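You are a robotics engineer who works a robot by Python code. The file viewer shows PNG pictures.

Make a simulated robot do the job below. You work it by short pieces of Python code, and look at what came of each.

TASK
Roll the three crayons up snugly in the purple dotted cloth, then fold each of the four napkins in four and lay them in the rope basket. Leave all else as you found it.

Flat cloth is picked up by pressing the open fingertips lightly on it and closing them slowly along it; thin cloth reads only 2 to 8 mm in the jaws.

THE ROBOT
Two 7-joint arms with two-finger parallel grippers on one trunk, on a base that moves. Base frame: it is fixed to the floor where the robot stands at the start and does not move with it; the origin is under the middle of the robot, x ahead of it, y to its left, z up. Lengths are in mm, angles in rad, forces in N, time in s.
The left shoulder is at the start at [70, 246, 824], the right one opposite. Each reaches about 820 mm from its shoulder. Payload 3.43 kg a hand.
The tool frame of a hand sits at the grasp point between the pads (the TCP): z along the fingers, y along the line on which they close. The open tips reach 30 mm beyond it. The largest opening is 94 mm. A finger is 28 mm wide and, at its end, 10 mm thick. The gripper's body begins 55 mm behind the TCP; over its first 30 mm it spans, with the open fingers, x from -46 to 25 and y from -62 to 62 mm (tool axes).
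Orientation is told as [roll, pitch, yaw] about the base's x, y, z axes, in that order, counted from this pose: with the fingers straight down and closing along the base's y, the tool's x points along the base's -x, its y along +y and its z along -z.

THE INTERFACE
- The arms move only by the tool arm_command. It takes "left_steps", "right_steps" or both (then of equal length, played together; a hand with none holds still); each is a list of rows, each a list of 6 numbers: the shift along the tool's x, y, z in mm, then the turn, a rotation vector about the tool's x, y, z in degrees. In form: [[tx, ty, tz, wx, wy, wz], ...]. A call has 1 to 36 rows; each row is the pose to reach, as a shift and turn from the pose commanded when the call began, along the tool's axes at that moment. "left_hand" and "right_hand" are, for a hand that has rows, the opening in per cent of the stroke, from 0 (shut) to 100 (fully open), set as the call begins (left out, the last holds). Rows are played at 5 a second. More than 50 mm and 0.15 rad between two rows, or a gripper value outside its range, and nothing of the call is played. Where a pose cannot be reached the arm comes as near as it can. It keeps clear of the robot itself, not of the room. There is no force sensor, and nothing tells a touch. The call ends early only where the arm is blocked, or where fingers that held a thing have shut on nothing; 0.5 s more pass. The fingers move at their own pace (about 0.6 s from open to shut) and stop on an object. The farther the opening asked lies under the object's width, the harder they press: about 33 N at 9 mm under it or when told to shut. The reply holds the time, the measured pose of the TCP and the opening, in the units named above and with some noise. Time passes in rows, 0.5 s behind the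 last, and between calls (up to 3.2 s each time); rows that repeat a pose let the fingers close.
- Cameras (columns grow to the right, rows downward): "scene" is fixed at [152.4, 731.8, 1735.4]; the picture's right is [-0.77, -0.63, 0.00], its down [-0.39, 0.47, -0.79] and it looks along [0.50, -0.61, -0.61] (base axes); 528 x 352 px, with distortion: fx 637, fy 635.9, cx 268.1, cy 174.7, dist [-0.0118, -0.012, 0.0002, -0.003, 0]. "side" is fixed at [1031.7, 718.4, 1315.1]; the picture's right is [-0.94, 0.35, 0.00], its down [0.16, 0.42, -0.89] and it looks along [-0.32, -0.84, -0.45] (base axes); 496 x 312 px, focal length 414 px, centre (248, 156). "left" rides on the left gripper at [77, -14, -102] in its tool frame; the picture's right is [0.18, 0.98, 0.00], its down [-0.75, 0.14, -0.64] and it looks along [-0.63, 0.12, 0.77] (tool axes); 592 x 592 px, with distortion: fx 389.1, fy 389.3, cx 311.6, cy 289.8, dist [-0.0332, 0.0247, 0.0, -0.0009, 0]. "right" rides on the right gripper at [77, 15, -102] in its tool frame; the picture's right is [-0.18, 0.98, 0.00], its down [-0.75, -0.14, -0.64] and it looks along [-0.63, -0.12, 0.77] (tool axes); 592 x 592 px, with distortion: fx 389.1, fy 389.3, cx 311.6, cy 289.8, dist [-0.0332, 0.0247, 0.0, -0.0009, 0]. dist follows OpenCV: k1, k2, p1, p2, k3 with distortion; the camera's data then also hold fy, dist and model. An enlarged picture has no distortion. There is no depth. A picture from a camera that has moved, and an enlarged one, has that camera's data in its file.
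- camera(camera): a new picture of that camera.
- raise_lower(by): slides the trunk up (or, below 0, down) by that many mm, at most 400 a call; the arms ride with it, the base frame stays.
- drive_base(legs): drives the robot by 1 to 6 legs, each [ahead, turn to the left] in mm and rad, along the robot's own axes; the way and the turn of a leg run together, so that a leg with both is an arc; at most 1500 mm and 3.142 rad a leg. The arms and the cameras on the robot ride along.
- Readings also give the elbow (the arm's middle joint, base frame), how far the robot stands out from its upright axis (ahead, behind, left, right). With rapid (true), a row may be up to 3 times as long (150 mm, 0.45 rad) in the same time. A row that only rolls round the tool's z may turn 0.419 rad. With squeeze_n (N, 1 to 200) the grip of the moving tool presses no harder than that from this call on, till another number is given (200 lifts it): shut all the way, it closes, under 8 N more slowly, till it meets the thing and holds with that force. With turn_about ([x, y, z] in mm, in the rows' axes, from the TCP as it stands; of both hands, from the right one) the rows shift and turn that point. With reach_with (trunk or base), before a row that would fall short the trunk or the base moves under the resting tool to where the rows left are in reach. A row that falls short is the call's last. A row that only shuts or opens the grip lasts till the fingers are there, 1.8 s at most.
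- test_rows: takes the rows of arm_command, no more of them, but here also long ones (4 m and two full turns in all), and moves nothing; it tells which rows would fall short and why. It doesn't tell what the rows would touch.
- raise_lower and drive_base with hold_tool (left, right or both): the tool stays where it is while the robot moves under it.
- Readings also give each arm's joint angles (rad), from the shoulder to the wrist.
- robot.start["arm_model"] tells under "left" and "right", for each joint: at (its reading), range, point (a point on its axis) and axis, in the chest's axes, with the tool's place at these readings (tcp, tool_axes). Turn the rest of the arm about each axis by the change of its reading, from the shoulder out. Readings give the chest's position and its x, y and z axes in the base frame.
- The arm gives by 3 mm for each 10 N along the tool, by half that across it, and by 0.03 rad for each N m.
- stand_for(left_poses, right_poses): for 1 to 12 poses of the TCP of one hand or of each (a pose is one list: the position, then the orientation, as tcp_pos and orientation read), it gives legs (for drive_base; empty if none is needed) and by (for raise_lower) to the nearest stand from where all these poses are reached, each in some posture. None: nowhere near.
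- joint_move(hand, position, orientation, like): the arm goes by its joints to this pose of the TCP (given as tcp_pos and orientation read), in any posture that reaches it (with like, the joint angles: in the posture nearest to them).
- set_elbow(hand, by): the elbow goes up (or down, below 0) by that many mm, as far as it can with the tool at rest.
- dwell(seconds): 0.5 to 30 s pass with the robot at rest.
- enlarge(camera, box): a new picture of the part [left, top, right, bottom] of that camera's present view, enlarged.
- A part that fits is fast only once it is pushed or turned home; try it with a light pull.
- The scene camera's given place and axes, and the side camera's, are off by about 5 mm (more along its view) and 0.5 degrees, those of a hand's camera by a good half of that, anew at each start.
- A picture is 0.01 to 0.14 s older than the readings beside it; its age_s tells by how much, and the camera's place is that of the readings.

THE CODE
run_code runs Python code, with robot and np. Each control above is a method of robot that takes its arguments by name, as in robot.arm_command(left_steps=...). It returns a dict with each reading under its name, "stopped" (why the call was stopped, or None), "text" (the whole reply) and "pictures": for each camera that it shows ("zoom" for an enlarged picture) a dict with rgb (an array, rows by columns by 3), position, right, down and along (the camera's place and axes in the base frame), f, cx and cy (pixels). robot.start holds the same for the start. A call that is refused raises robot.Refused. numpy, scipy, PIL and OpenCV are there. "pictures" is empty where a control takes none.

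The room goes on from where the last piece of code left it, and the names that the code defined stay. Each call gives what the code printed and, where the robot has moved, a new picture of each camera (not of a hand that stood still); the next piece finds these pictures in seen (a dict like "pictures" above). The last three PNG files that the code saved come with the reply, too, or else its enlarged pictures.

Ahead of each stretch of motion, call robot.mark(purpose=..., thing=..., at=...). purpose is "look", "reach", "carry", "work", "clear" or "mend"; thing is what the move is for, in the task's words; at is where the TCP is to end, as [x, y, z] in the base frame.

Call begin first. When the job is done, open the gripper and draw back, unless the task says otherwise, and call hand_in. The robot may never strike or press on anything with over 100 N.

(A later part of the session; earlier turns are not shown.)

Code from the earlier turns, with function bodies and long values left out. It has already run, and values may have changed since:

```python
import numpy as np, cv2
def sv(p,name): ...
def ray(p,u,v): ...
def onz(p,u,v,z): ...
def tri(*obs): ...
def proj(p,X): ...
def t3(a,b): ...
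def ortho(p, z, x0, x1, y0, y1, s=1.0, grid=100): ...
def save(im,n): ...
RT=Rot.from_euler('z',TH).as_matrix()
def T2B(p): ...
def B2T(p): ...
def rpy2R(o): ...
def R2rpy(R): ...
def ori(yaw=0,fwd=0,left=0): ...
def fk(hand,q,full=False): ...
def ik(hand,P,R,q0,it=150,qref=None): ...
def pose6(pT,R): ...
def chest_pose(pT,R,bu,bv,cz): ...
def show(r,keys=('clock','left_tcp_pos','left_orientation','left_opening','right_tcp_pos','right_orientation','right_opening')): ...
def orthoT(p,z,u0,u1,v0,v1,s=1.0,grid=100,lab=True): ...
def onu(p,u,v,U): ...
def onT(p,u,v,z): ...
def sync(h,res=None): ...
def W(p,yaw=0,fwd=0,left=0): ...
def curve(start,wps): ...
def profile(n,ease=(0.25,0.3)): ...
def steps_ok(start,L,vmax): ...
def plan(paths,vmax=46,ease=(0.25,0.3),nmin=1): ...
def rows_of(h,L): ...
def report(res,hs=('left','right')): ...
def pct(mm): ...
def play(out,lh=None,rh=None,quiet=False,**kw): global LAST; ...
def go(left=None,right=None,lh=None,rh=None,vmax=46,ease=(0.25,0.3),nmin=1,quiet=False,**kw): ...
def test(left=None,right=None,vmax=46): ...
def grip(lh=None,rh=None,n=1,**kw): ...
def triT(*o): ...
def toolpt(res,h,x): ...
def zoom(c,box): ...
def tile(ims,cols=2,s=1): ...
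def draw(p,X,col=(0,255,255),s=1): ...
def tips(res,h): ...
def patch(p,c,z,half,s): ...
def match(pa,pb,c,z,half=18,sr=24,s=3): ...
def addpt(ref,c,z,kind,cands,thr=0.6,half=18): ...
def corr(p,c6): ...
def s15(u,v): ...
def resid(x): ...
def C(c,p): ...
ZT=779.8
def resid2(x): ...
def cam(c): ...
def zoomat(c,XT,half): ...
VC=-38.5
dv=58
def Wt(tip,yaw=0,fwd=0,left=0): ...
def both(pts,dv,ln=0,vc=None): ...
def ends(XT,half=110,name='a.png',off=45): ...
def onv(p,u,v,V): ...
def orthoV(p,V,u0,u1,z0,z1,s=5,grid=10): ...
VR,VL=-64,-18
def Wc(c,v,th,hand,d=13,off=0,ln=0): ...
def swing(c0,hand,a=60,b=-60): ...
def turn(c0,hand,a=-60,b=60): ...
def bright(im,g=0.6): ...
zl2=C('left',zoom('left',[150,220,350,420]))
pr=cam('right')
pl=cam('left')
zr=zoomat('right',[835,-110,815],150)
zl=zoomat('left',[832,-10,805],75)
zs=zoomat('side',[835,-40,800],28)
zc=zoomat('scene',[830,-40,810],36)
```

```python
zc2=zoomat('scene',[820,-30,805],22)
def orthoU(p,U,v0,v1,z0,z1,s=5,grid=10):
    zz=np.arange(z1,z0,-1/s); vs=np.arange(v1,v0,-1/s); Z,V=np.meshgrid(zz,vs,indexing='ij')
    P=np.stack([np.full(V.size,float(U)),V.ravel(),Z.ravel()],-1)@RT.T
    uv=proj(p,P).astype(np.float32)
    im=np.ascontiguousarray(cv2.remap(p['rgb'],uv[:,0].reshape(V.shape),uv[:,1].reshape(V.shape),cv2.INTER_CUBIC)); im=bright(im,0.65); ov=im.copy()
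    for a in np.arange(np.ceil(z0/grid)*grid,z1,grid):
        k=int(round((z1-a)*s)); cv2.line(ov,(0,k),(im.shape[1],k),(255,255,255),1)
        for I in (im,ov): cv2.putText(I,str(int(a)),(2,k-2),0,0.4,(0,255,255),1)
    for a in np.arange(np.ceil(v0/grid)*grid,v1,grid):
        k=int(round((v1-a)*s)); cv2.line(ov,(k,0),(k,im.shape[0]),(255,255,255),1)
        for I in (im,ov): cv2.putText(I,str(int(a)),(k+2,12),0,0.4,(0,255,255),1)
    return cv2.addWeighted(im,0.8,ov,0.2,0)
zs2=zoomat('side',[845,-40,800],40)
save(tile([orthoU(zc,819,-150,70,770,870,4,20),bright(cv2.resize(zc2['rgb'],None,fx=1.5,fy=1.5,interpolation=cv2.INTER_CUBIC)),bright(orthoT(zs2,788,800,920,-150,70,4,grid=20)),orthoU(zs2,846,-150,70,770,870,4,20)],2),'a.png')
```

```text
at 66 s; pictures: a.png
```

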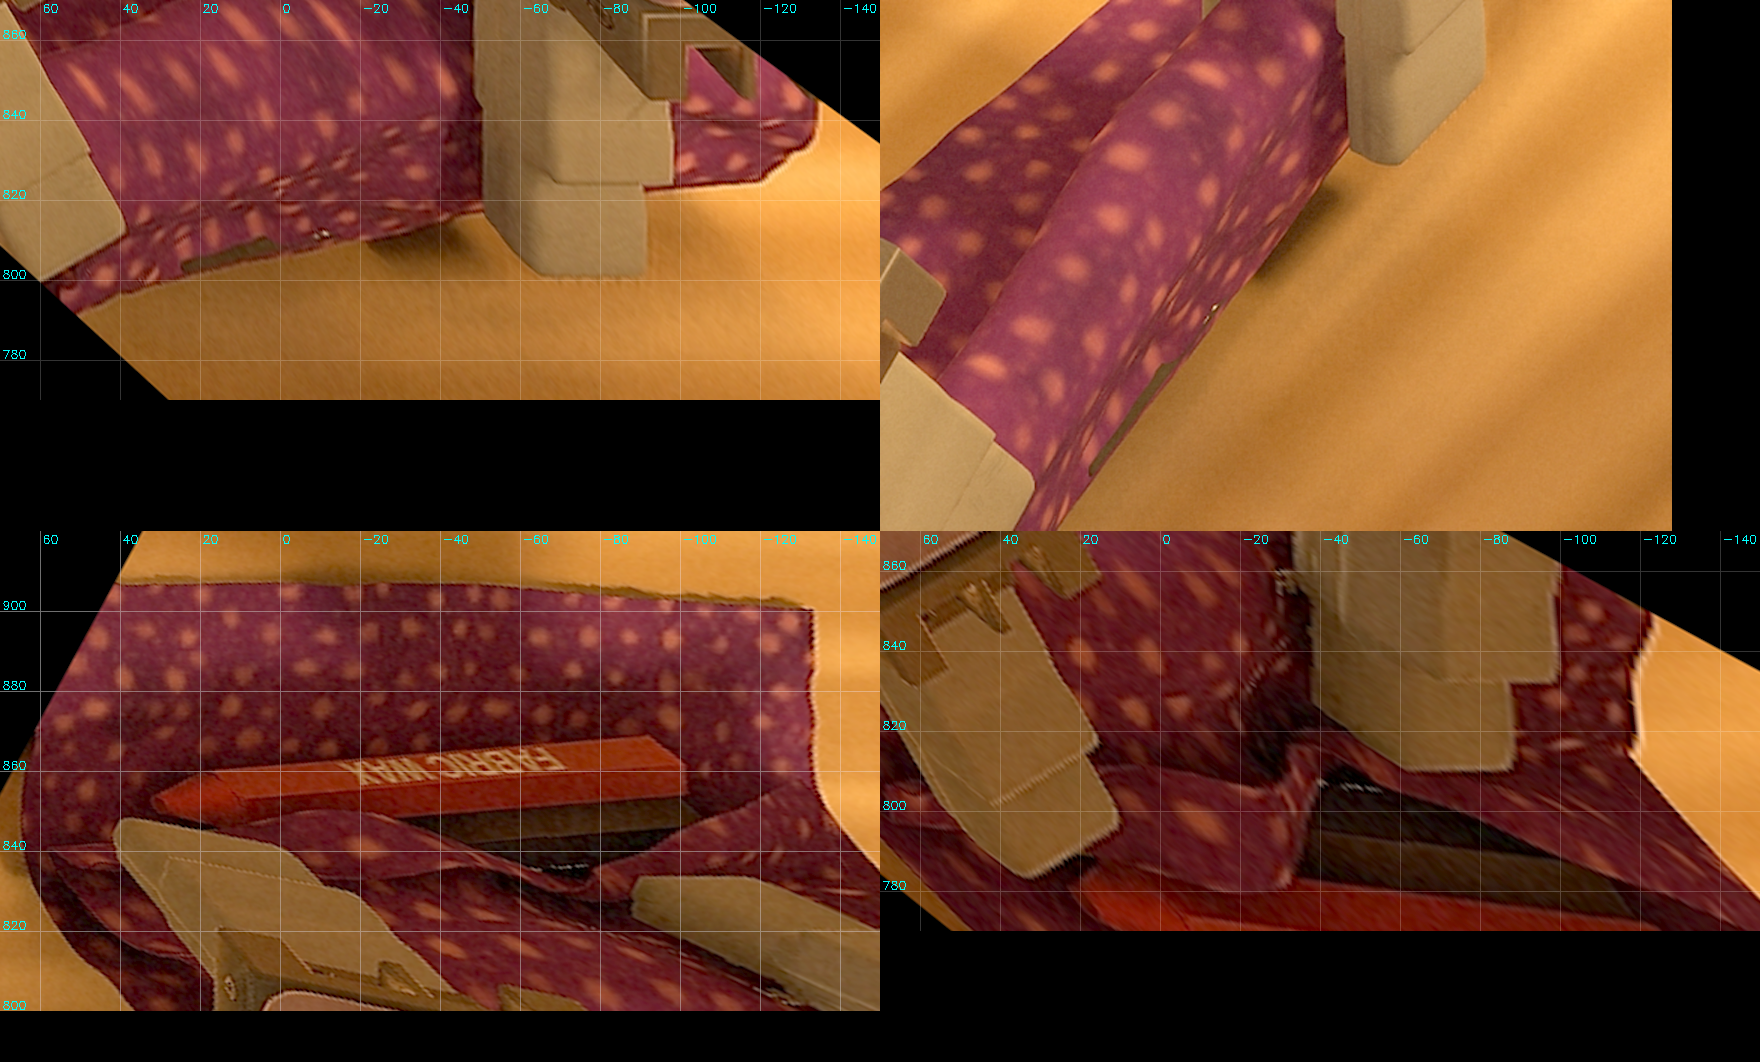

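```python
robot.mark(purpose='mend',thing='crayons in the purple dotted cloth',at=T2B([850,VR,840]).tolist())
r=go(right=[Wt([842,VR,822],90,-14),Wt([858,VR,821],90,-24),Wt([864,VR,815],90,-16)],left=[Wt([862,72,838],-90,0,30)],vmax=10)
def look3(XT,hl=130,hr=150,hs=40,lo=55,ro=-65):
    zl=zoomat('left',[XT[0],XT[1]+lo,XT[2]],hl); zr=zoomat('right',[XT[0],XT[1]+ro,XT[2]],hr); zs=zoomat('side',XT,hs); zc=zoomat('scene',XT,hs)
    save(tile([bright(zl['rgb']),bright(zr['rgb']),bright(cv2.resize(zs['rgb'],None,fx=1.6,fy=1.6,interpolation=cv2.INTER_CUBIC)),bright(cv2.resize(zc['rgb'],None,fx=1.5,fy=1.5,interpolation=cv2.INTER_CUBIC))],2),'a.png')
    return zl,zr,zs,zc
zl,zr,zs,zc=look3([858,VC,805])
```

```text
left T [862.   87.1 863.9] err [-0.   0.1 -0.1] rot [-0.  -0.1 -0.2] open 46.0 q [ 1.45  1.1   1.53  2.05 -1.   -1.24 -0.39] elb [ 646.  436. 1067.]
right T [855.6 -63.8 843.5] err [-0.2  0.2 -0.3] rot [-0.1  0.  -0. ] open 19.4 q [ 1.61  0.41  1.36  1.96 -1.4  -1.65  0.53] elb [ 765. -390. 1093.]
t 69.4 chest z 1086.9
at 69 s; pictures: scene, right, left, side, a.png
```

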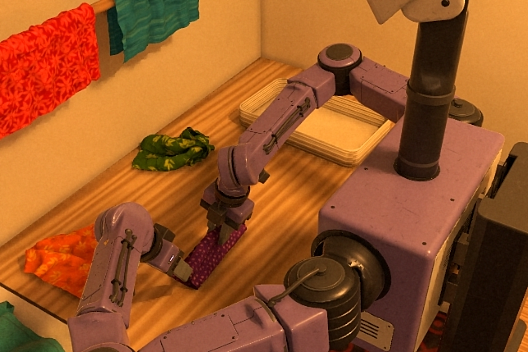

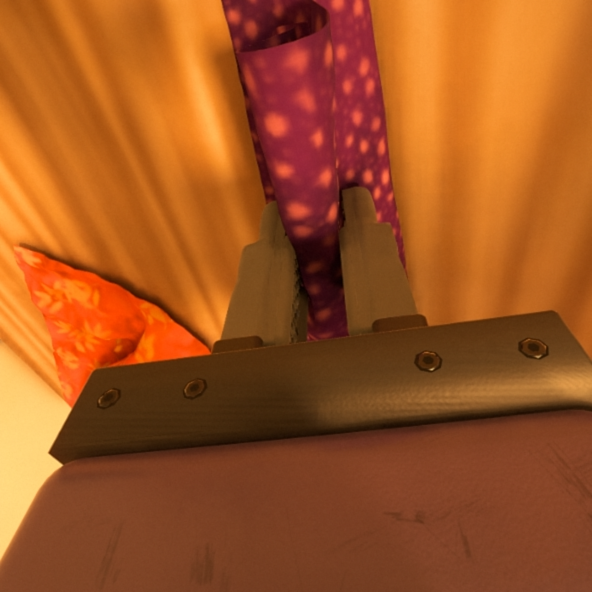

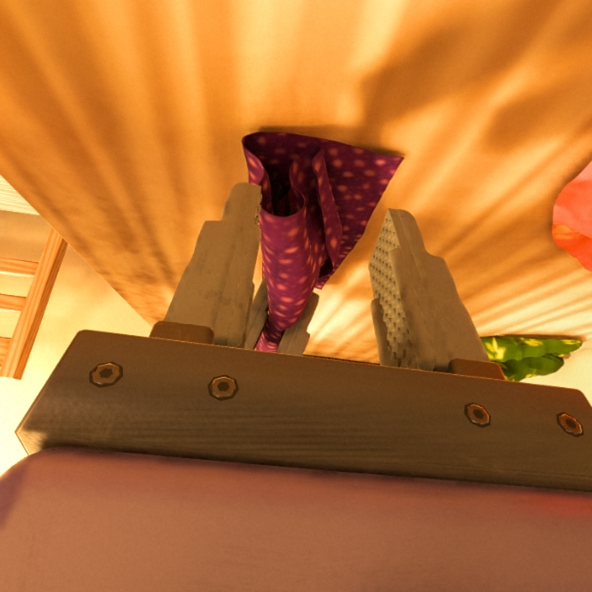

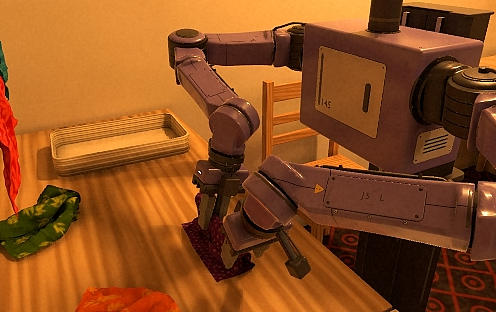

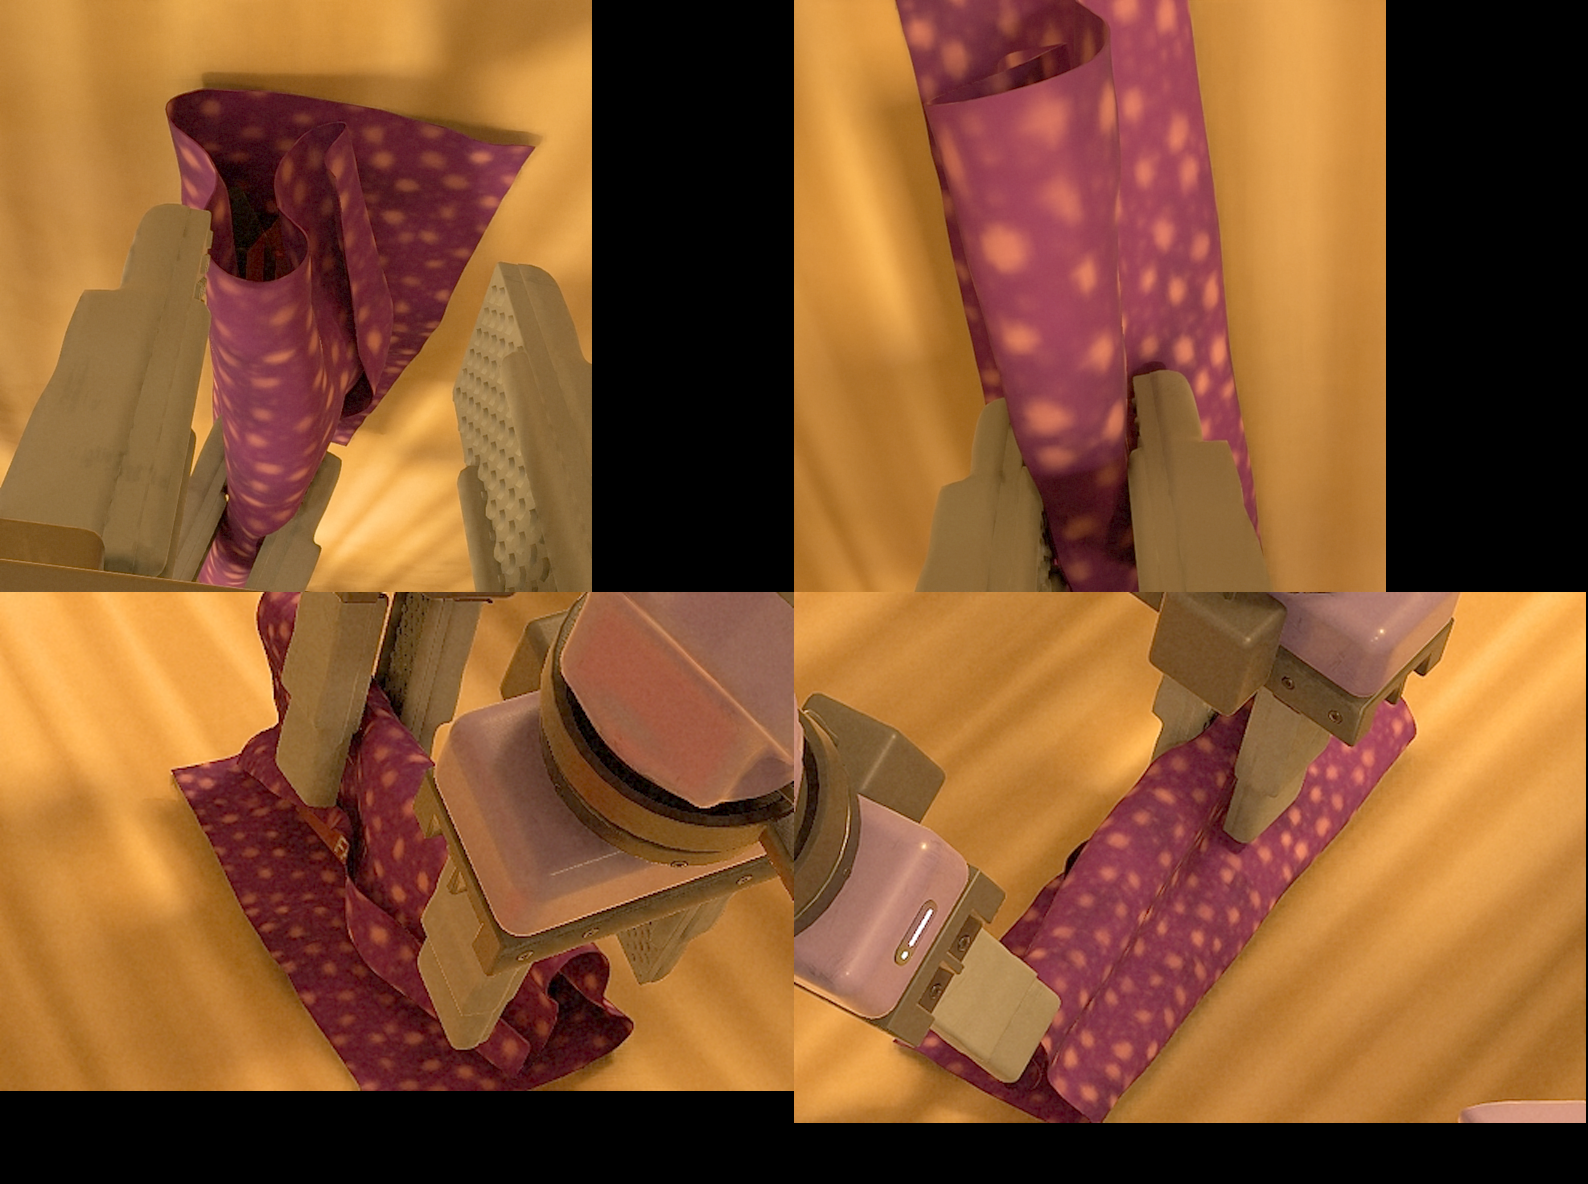

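```python
def Wpin(u,v,fwd,ln,press=1.0,hand='left',o=0):
    yaw=-90 if hand=='left' else 90; R=RT.T@ori(yaw,fwd,ln)
    cs=np.array([[x,y,0] for x in (-14,14) for y in (-(o/2+9),(o/2+9))])@R.T
    k=np.argmin(cs[:,2]); tip=np.array([u-cs[k,0],v,ZT+1.1-press-cs[k,2]])
    return Wt(tip,yaw,fwd,ln)
for v,f,ln in ((-18,45,0),(-18,42,8),(-12,35,10),(-8,30,15),(-5,20,20)):
    print(v,f,ln,end=' ')
    p=Wpin(897,v,f,ln); up=(p[0]+[0,8,25],p[1])
    test(left=[up,p,p],right=[Wt([853,VR,800],90),Wt([850,-56,796],90),Wt([850,-56,785],90)])
save(np.zeros((8,8,3),np.uint8),'a.png')
```

```text
-18 45 0 10 rows: every row is in reach
-18 42 8 9 rows: every row is in reach
-12 35 10 7 rows: every row is in reach
-8 30 15 6 rows: every row is in reach
-5 20 20 5 rows: every row is in reach
at 69 s; pictures: scene, side, a.png
```

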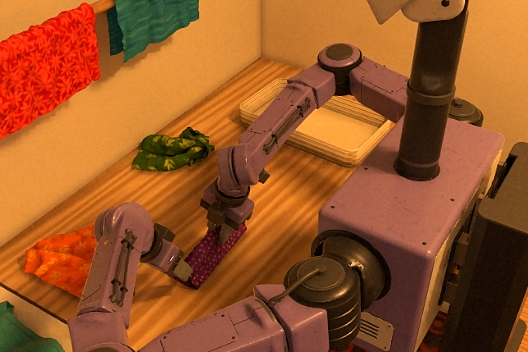

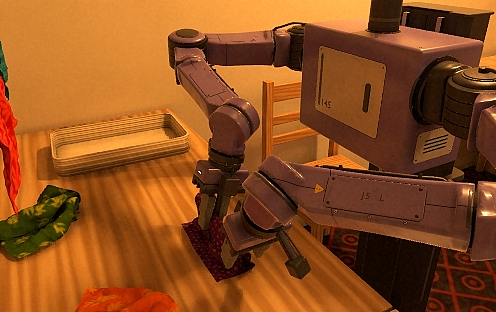

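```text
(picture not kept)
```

```python
r=go(right=[Wt([861,VR,807],90,-8),Wt([855,VR,800.5],90,0)],vmax=8,quiet=True)
r=go(right=[Wt([853,VR,800.5],90,0)],rh=58,nmin=2,squeeze_n=200)
zl,zr,zs,zc=look3([858,VC,800],ro=-45)
```

```text
right T [852.9 -64.1 830.5] err [-0.1 -0.1  0. ] rot [-0.2  0.1 -0. ] open 58.1 q [ 1.57  0.38  1.39  1.78 -1.1  -1.67  0.34] elb [ 767. -382. 1081.]
t 71.9 chest z 1086.8
at 72 s; pictures: scene, right, side, a.png
```

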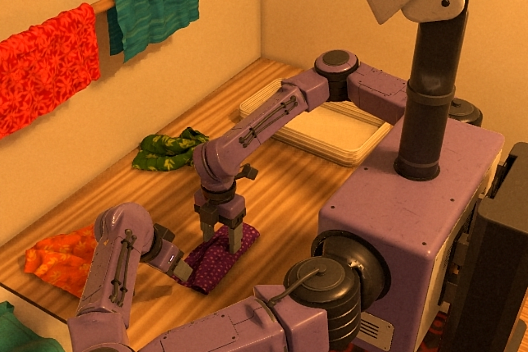

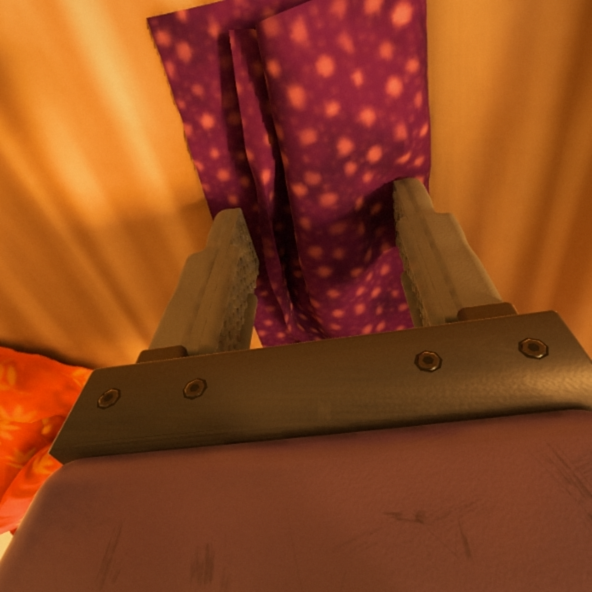

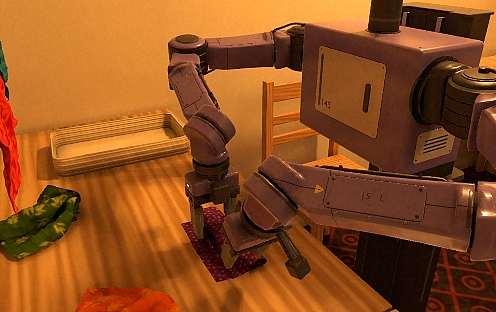

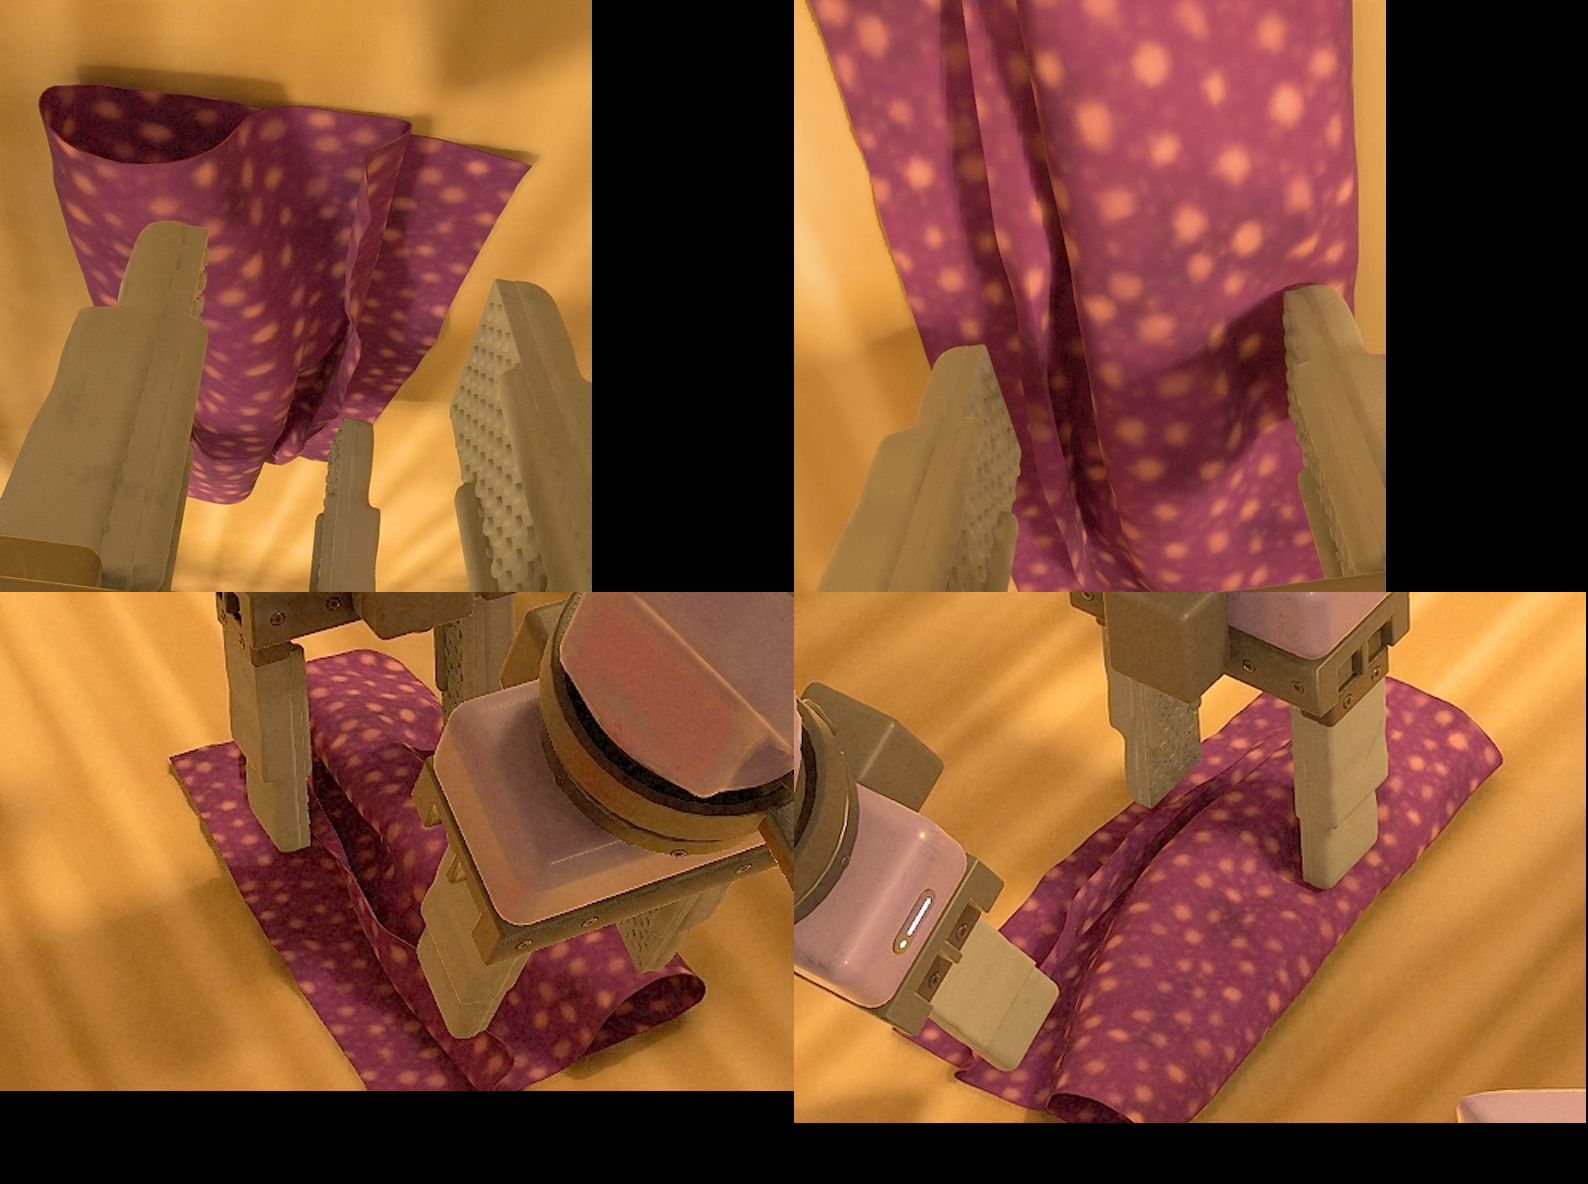

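```python
pr=cam('right'); pl=cam('left')
save(tile([bright(orthoT(pr,788,790,920,-150,70,3.8,grid=10)),bright(orthoT(pl,783,790,920,-150,70,3.8,grid=10)),orthoV(zl,60,790,920,770,840,6),orthoV(zs,60,790,920,770,840,6)],2),'a.png')
```

```text
at 72 s; pictures: a.png
```

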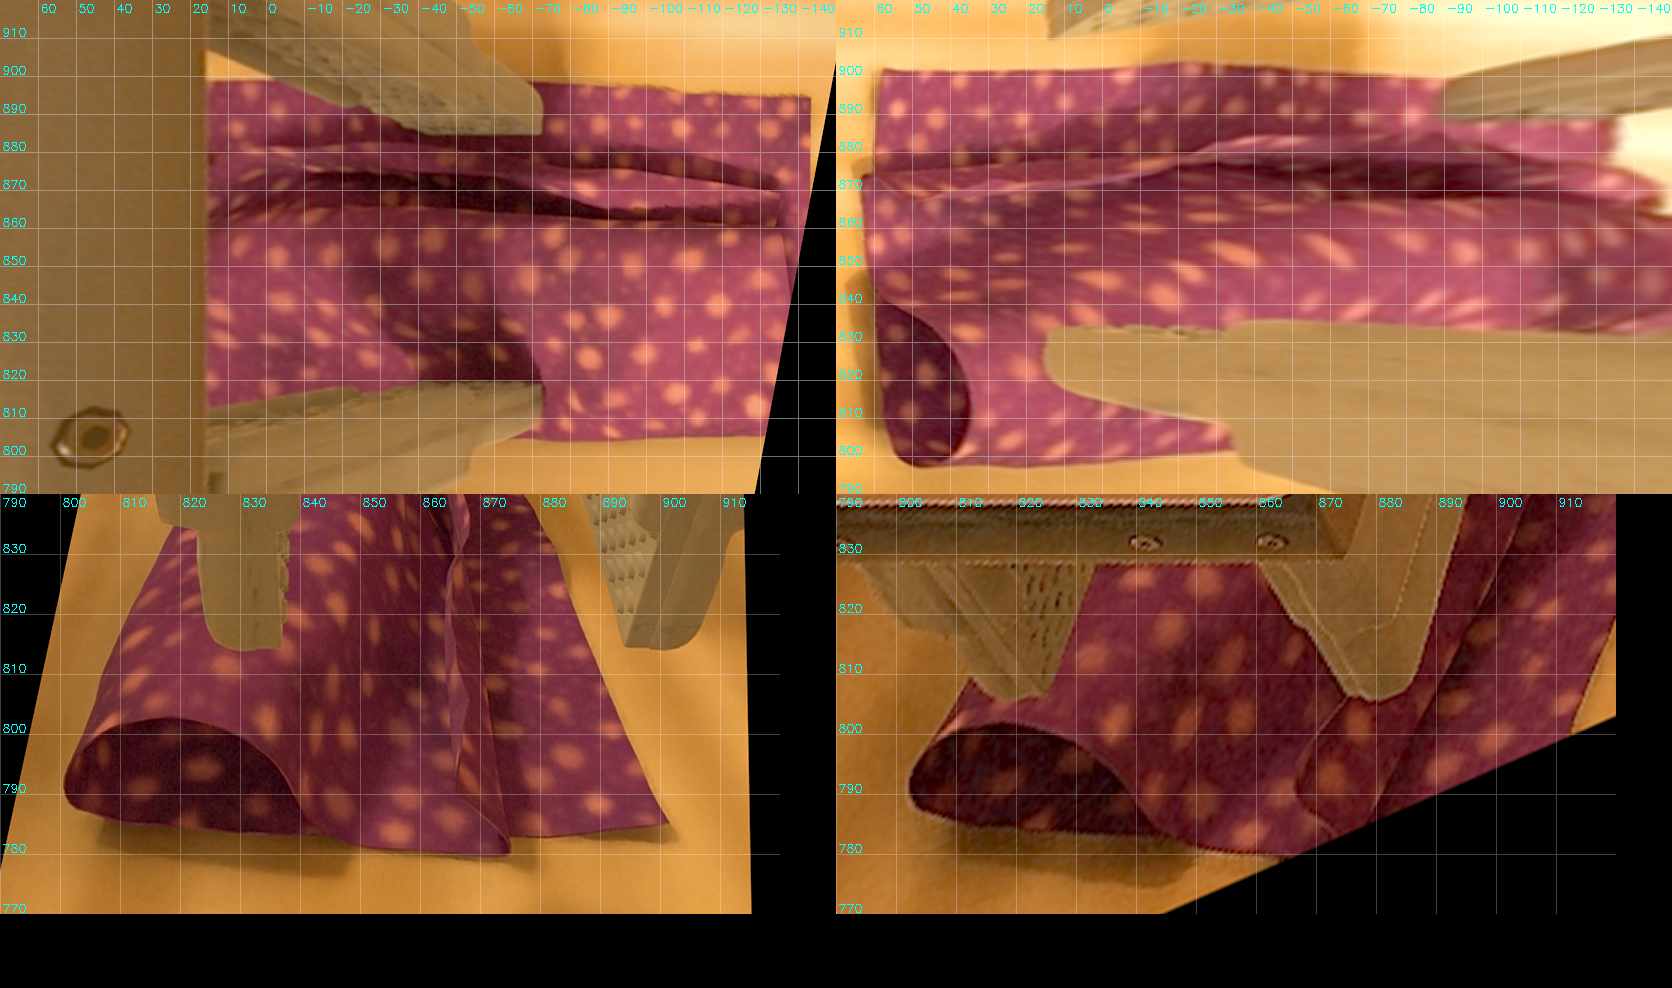

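```python
VP=-16
pin=Wpin(896.5,VP,43,0,press=1.0)
Lw=[Wt([905,50,832],-90,25,14),(pin[0]+T2B([6,8,22]),pin[1]),pin]
Rw=[Wt([846,-60,803],90),Wt([842,-56,798],90),Wt([842,-56,783.3],90)]
t=test(left=Lw,right=Rw)
if 'every row' in t['text']:
    r=go(left=Lw,right=Rw,lh=0,rh=86,vmax=25,ease=(0.2,0.5))
    zl,zr,zs,zc=look3([865,VC,795],lo=30,ro=-45)
```

```text
9 rows: every row is in reach
left T [910.5 -16.7 809.1] err [ 0.1 -0.7  1.1] rot [ 0.1  0.1 -0.2] open 0.0 q [ 1.47  0.    1.19  0.72 -0.01 -2.34 -0.02] elb [ 777.  165. 1047.]
right T [841.6 -56.5 813.3] err [-0.4 -0.5  0. ] rot [-0.2  0.1 -0. ] open 86.3 q [ 1.53  0.36  1.38  1.79 -1.15 -1.66  0.36] elb [ 769. -377. 1069.]
t 76.0 chest z 1085.6
at 76 s; pictures: scene, right, left, side, a.png
```

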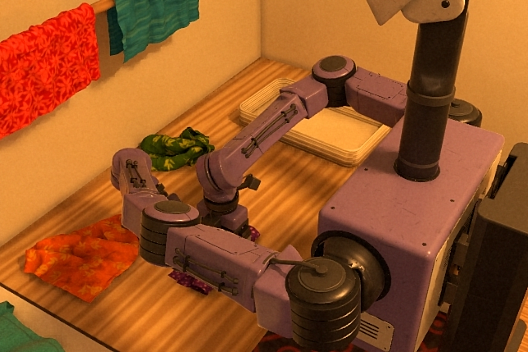

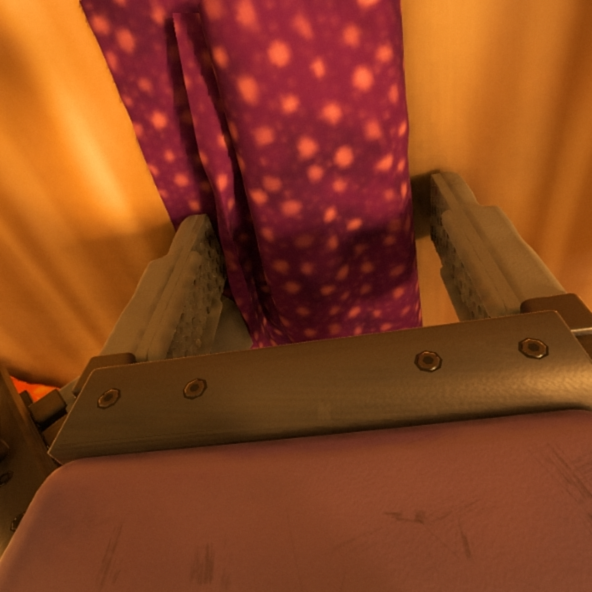

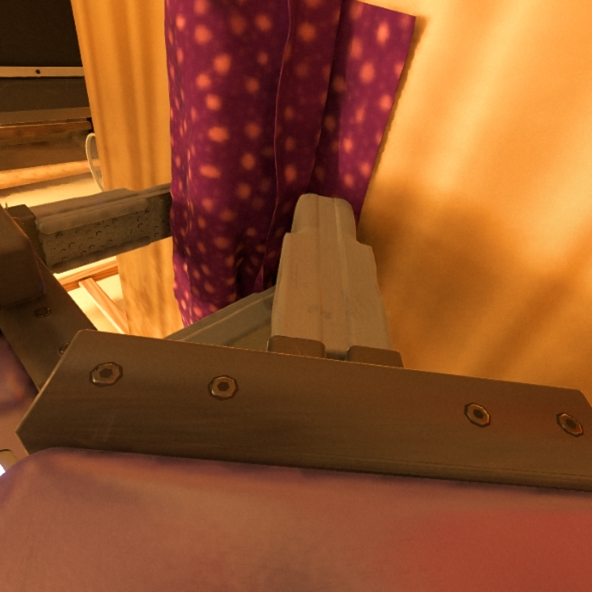

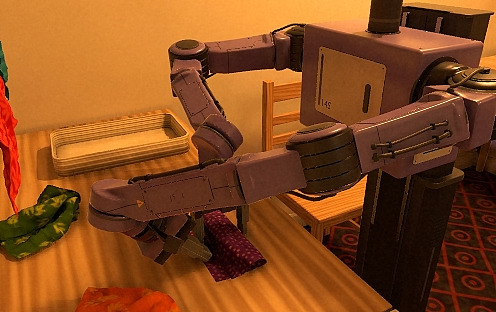

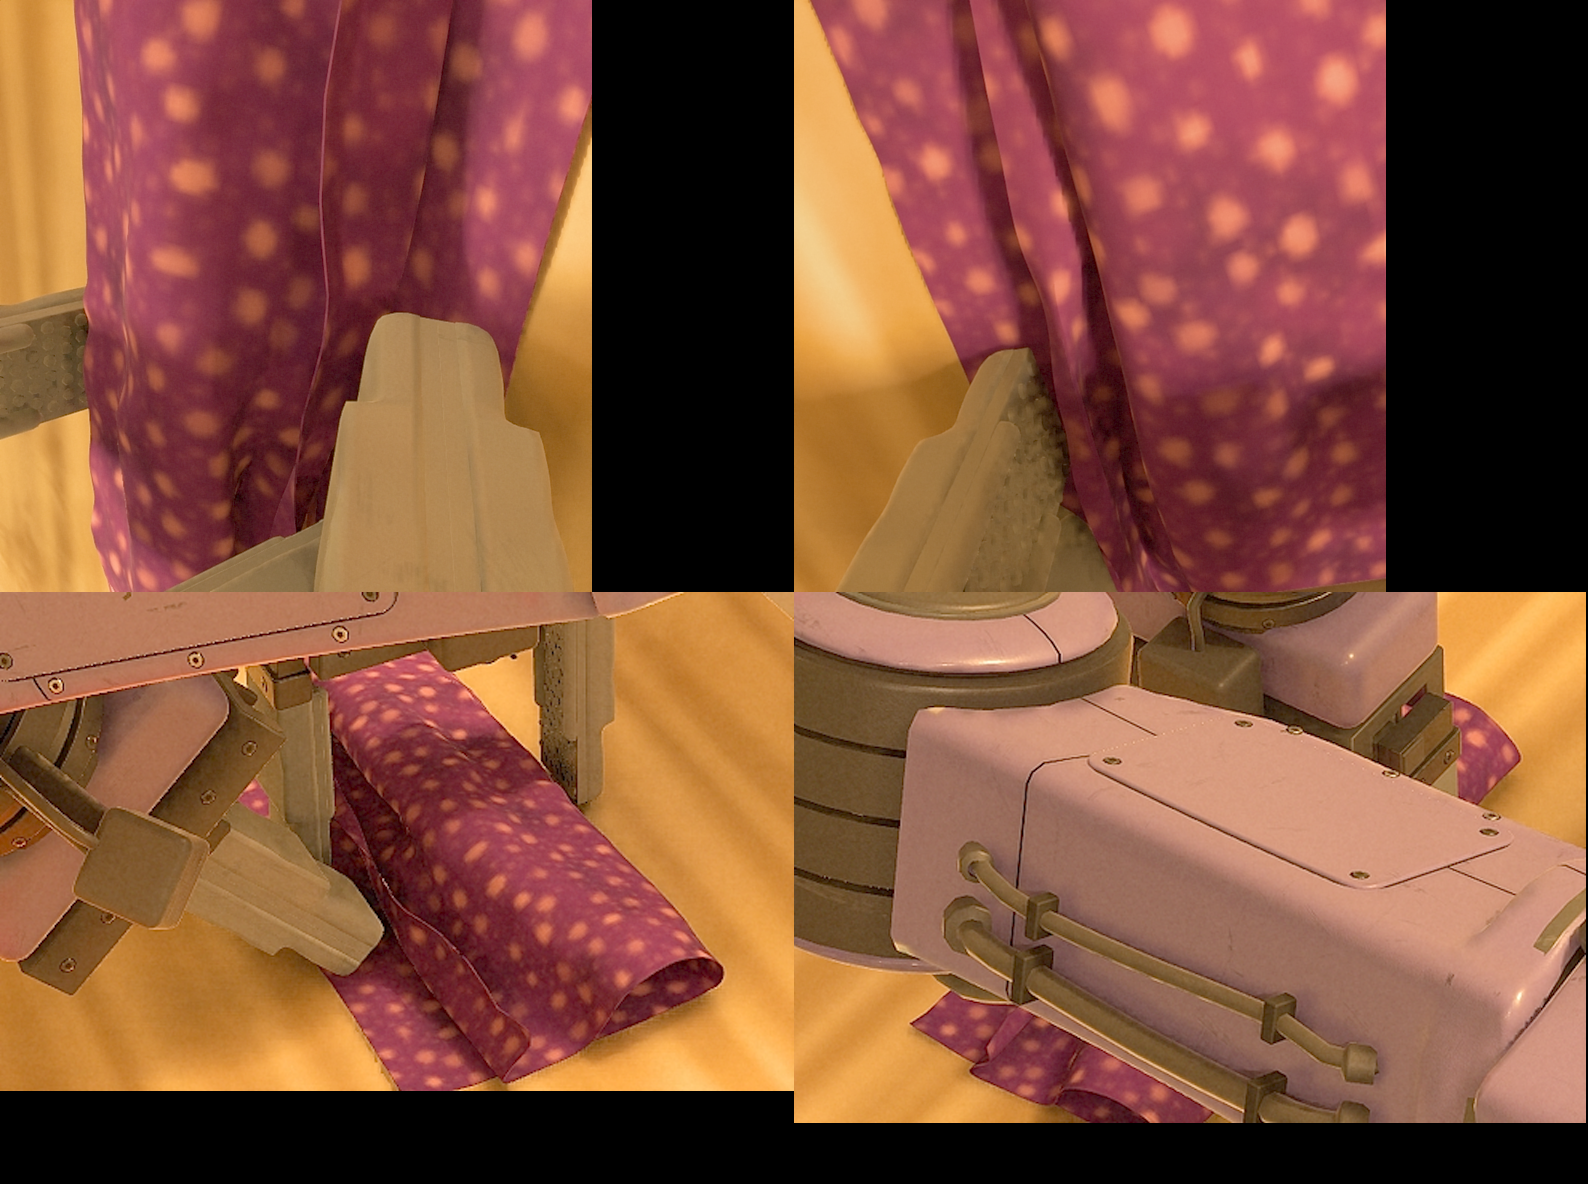

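```python
r=go(right=[Wt([828,-56,783.3],90),Wt([816,-51,783.3],90),Wt([790,-49,783.3],90)],vmax=8,ease=(0.15,0.2))
zl,zr,zs,zc=look3([825,VC,795],hl=170,hr=170,hs=45,lo=30,ro=-45)
```

```text
right T [789.3 -49.1 812.9] err [-0.7 -0.1 -0.4] rot [-0.2  0.  -0. ] open 86.3 q [ 1.55  0.36  1.35  1.94 -1.19 -1.63  0.52] elb [ 769. -376. 1075.]
t 78.0 chest z 1088.0
at 78 s; pictures: scene, right, side, a.png
```

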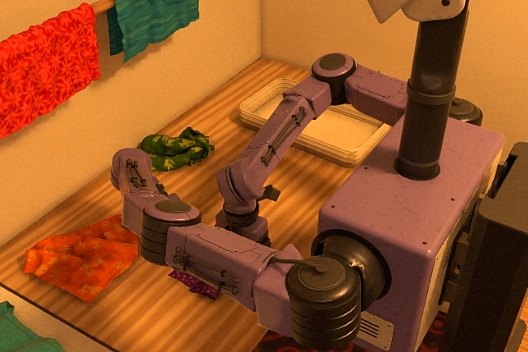

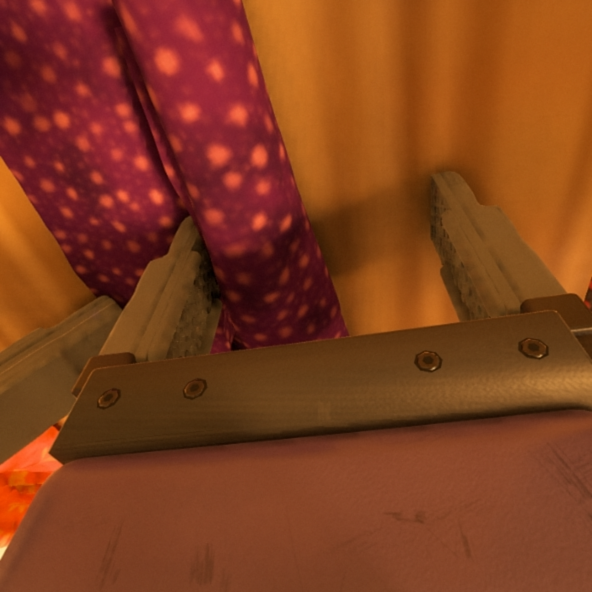

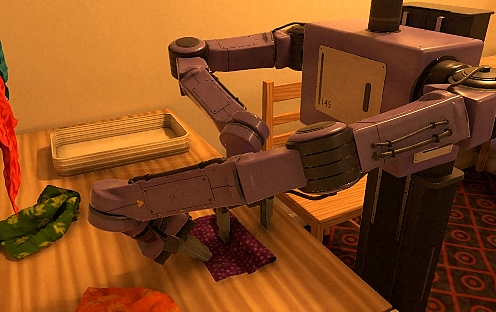

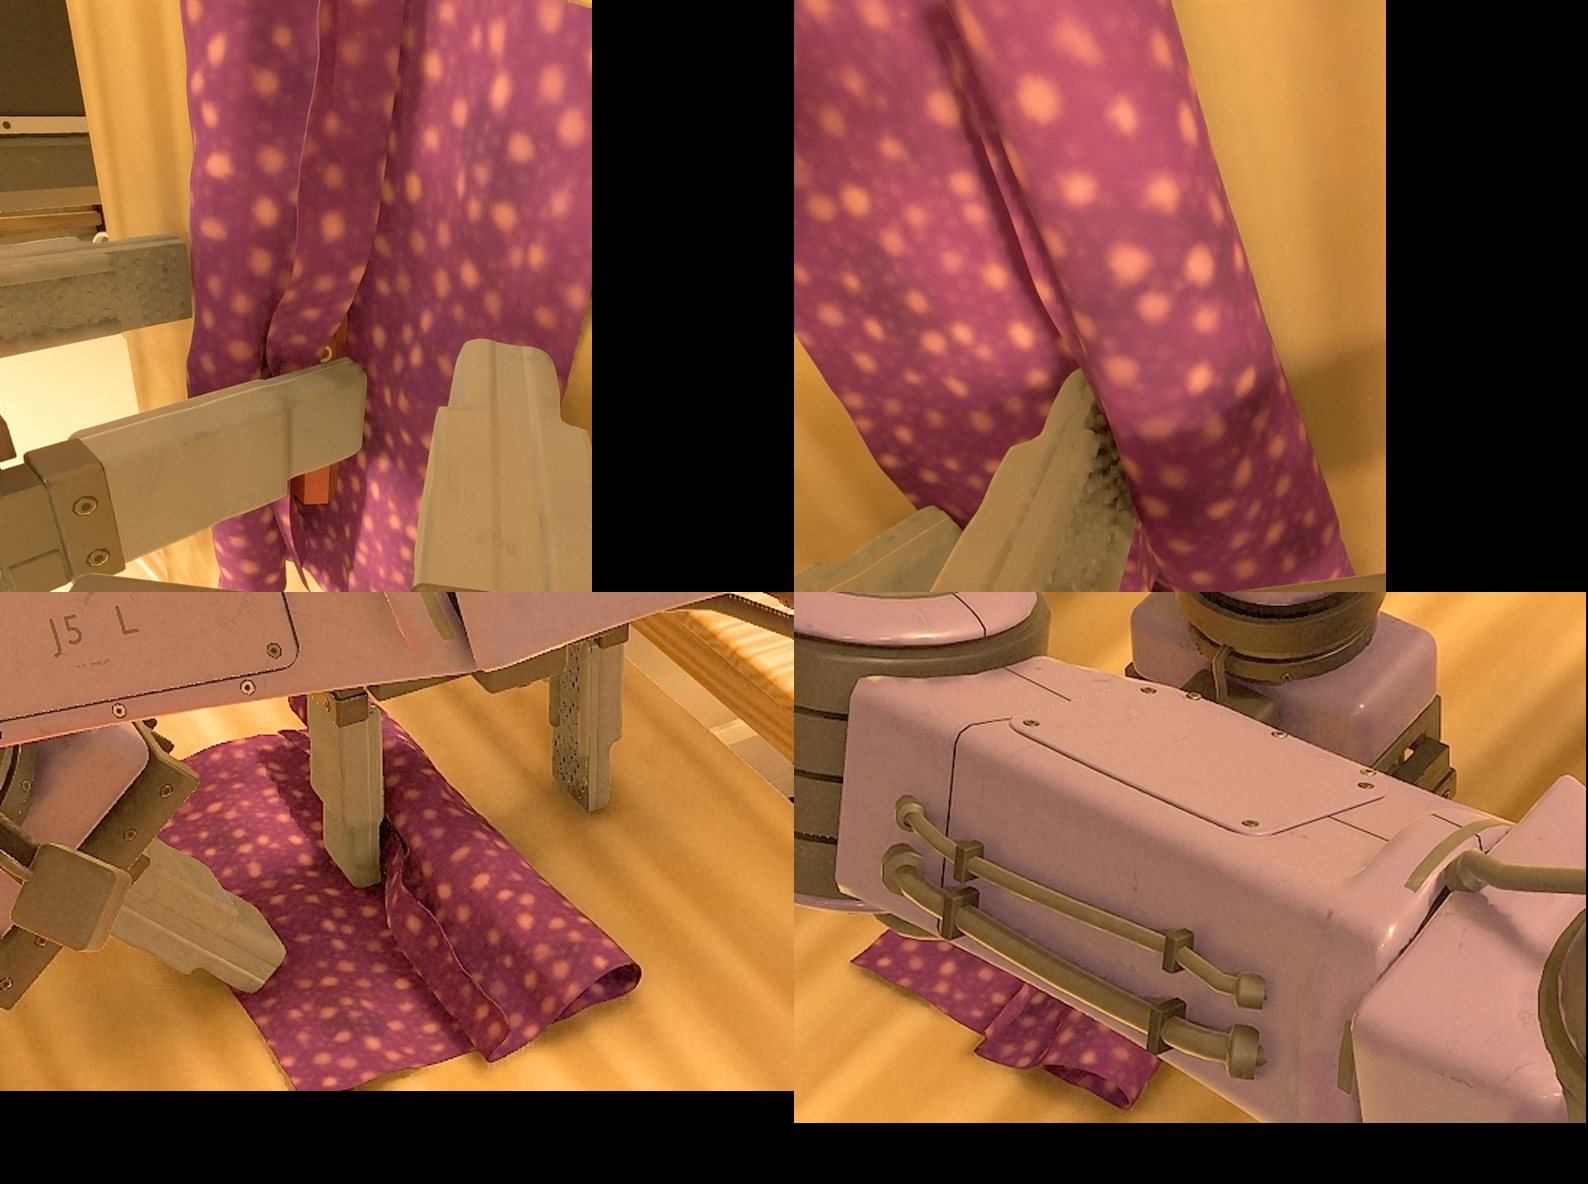

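```python
pr=cam('right'); pl=cam('left'); zl2=zoomat('left',[835,-55,790],75)
save(tile([bright(orthoT(pr,786,770,915,-160,70,3.7,grid=10)),bright(orthoT(pl,782,770,915,-160,70,3.7,grid=10)),orthoV(zs,60,770,915,770,840,5.5),orthoU(pl,832,-150,70,770,850,3.8)],2),'a.png')
save(bright(zl2['rgb']),'b.png')
```

```text
at 78 s; pictures: a.png, b.png
```

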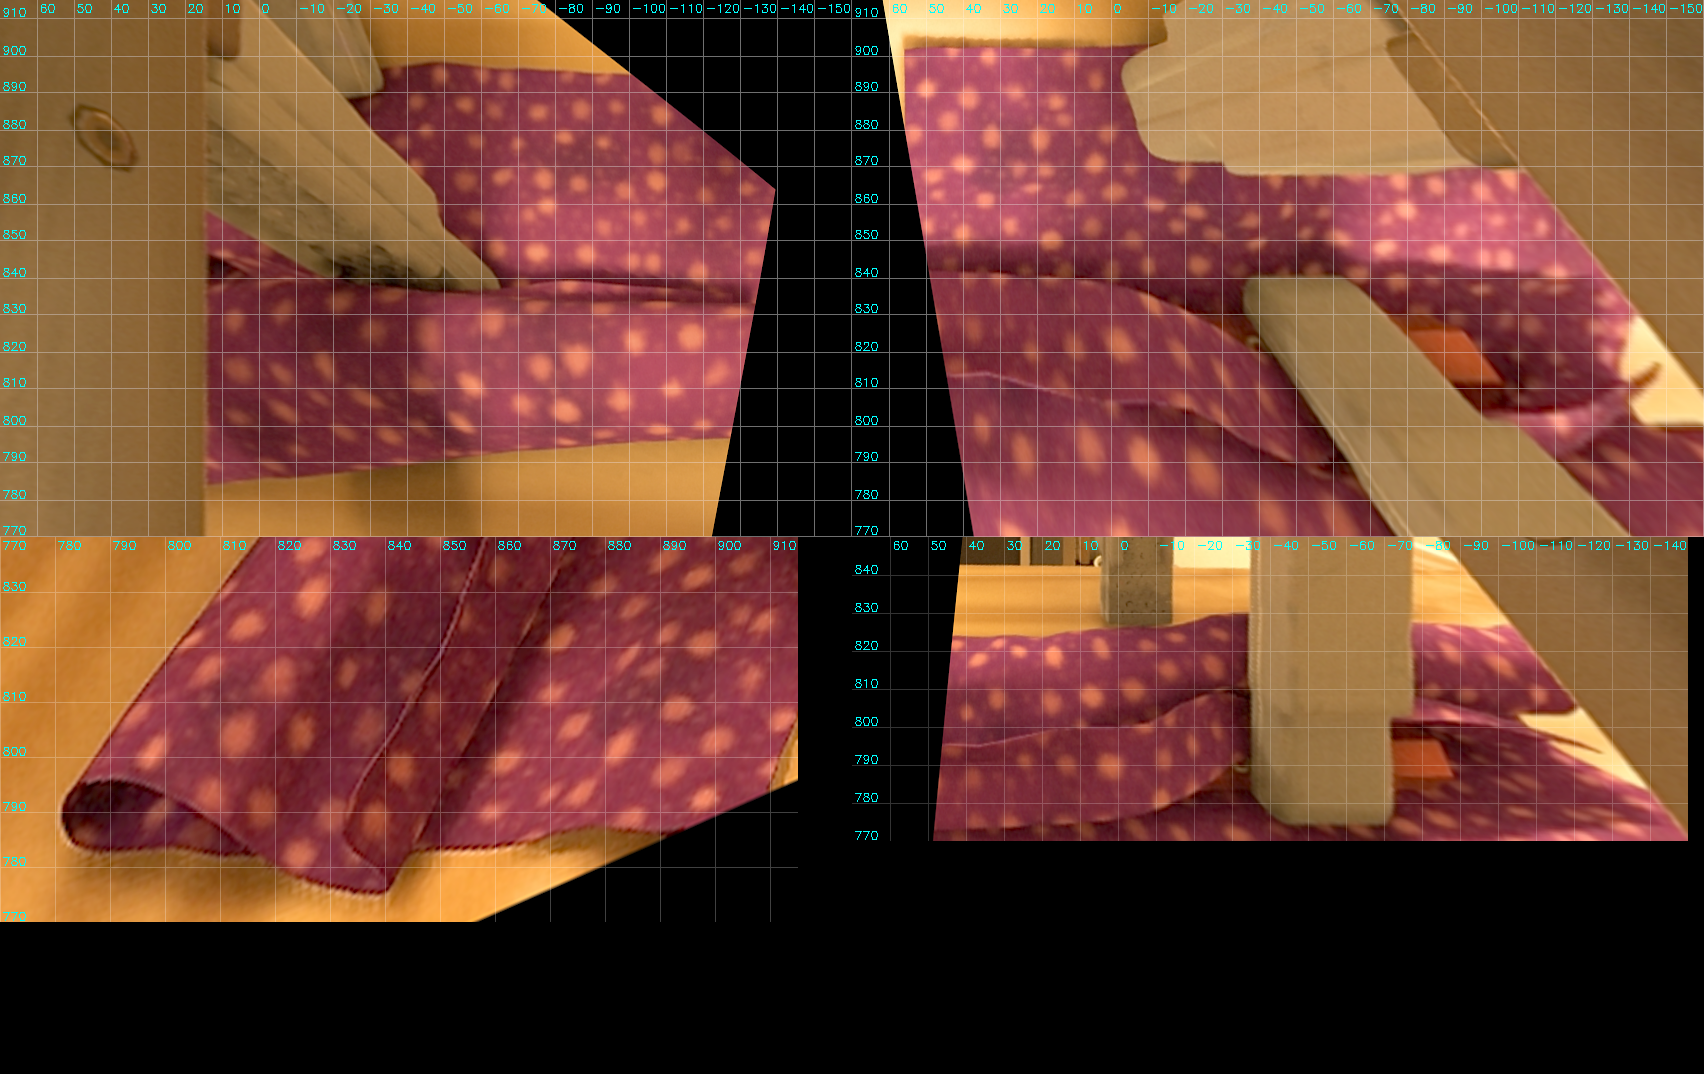

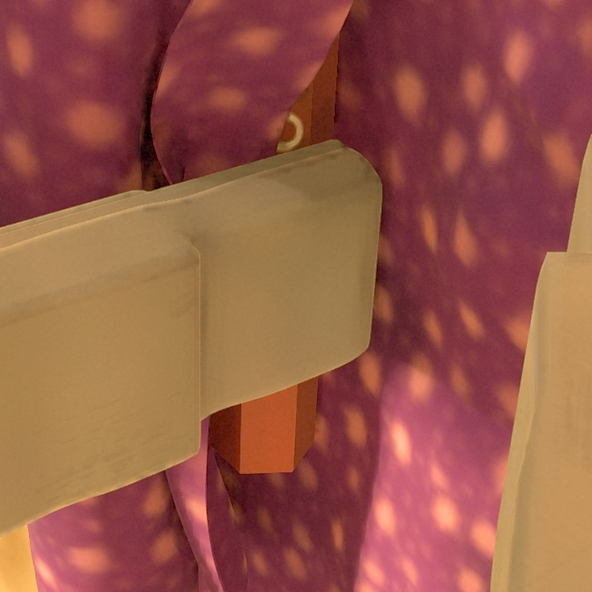

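```python
r=go(right=[Wt([809,-49,783.3],90)],vmax=12,quiet=True)
r=grip(rh=0,squeeze_n=7)
if r['right_opening']>33: r=grip(rh=0)
zl,zr,zs,zc=look3([812,VC,800],hl=110,hr=190,hs=40,lo=0,ro=-45)
```

```text
right T [808.4 -49.4 815.1] err [-0.6 -0.4  1.8] rot [-0.1 -0.   0. ] open 27.4 q [ 1.55  0.36  1.36  1.89 -1.16 -1.64  0.46] elb [ 769. -376. 1073.]
t 83.5 chest z 1085.7
at 84 s; pictures: scene, right, side, a.png
```

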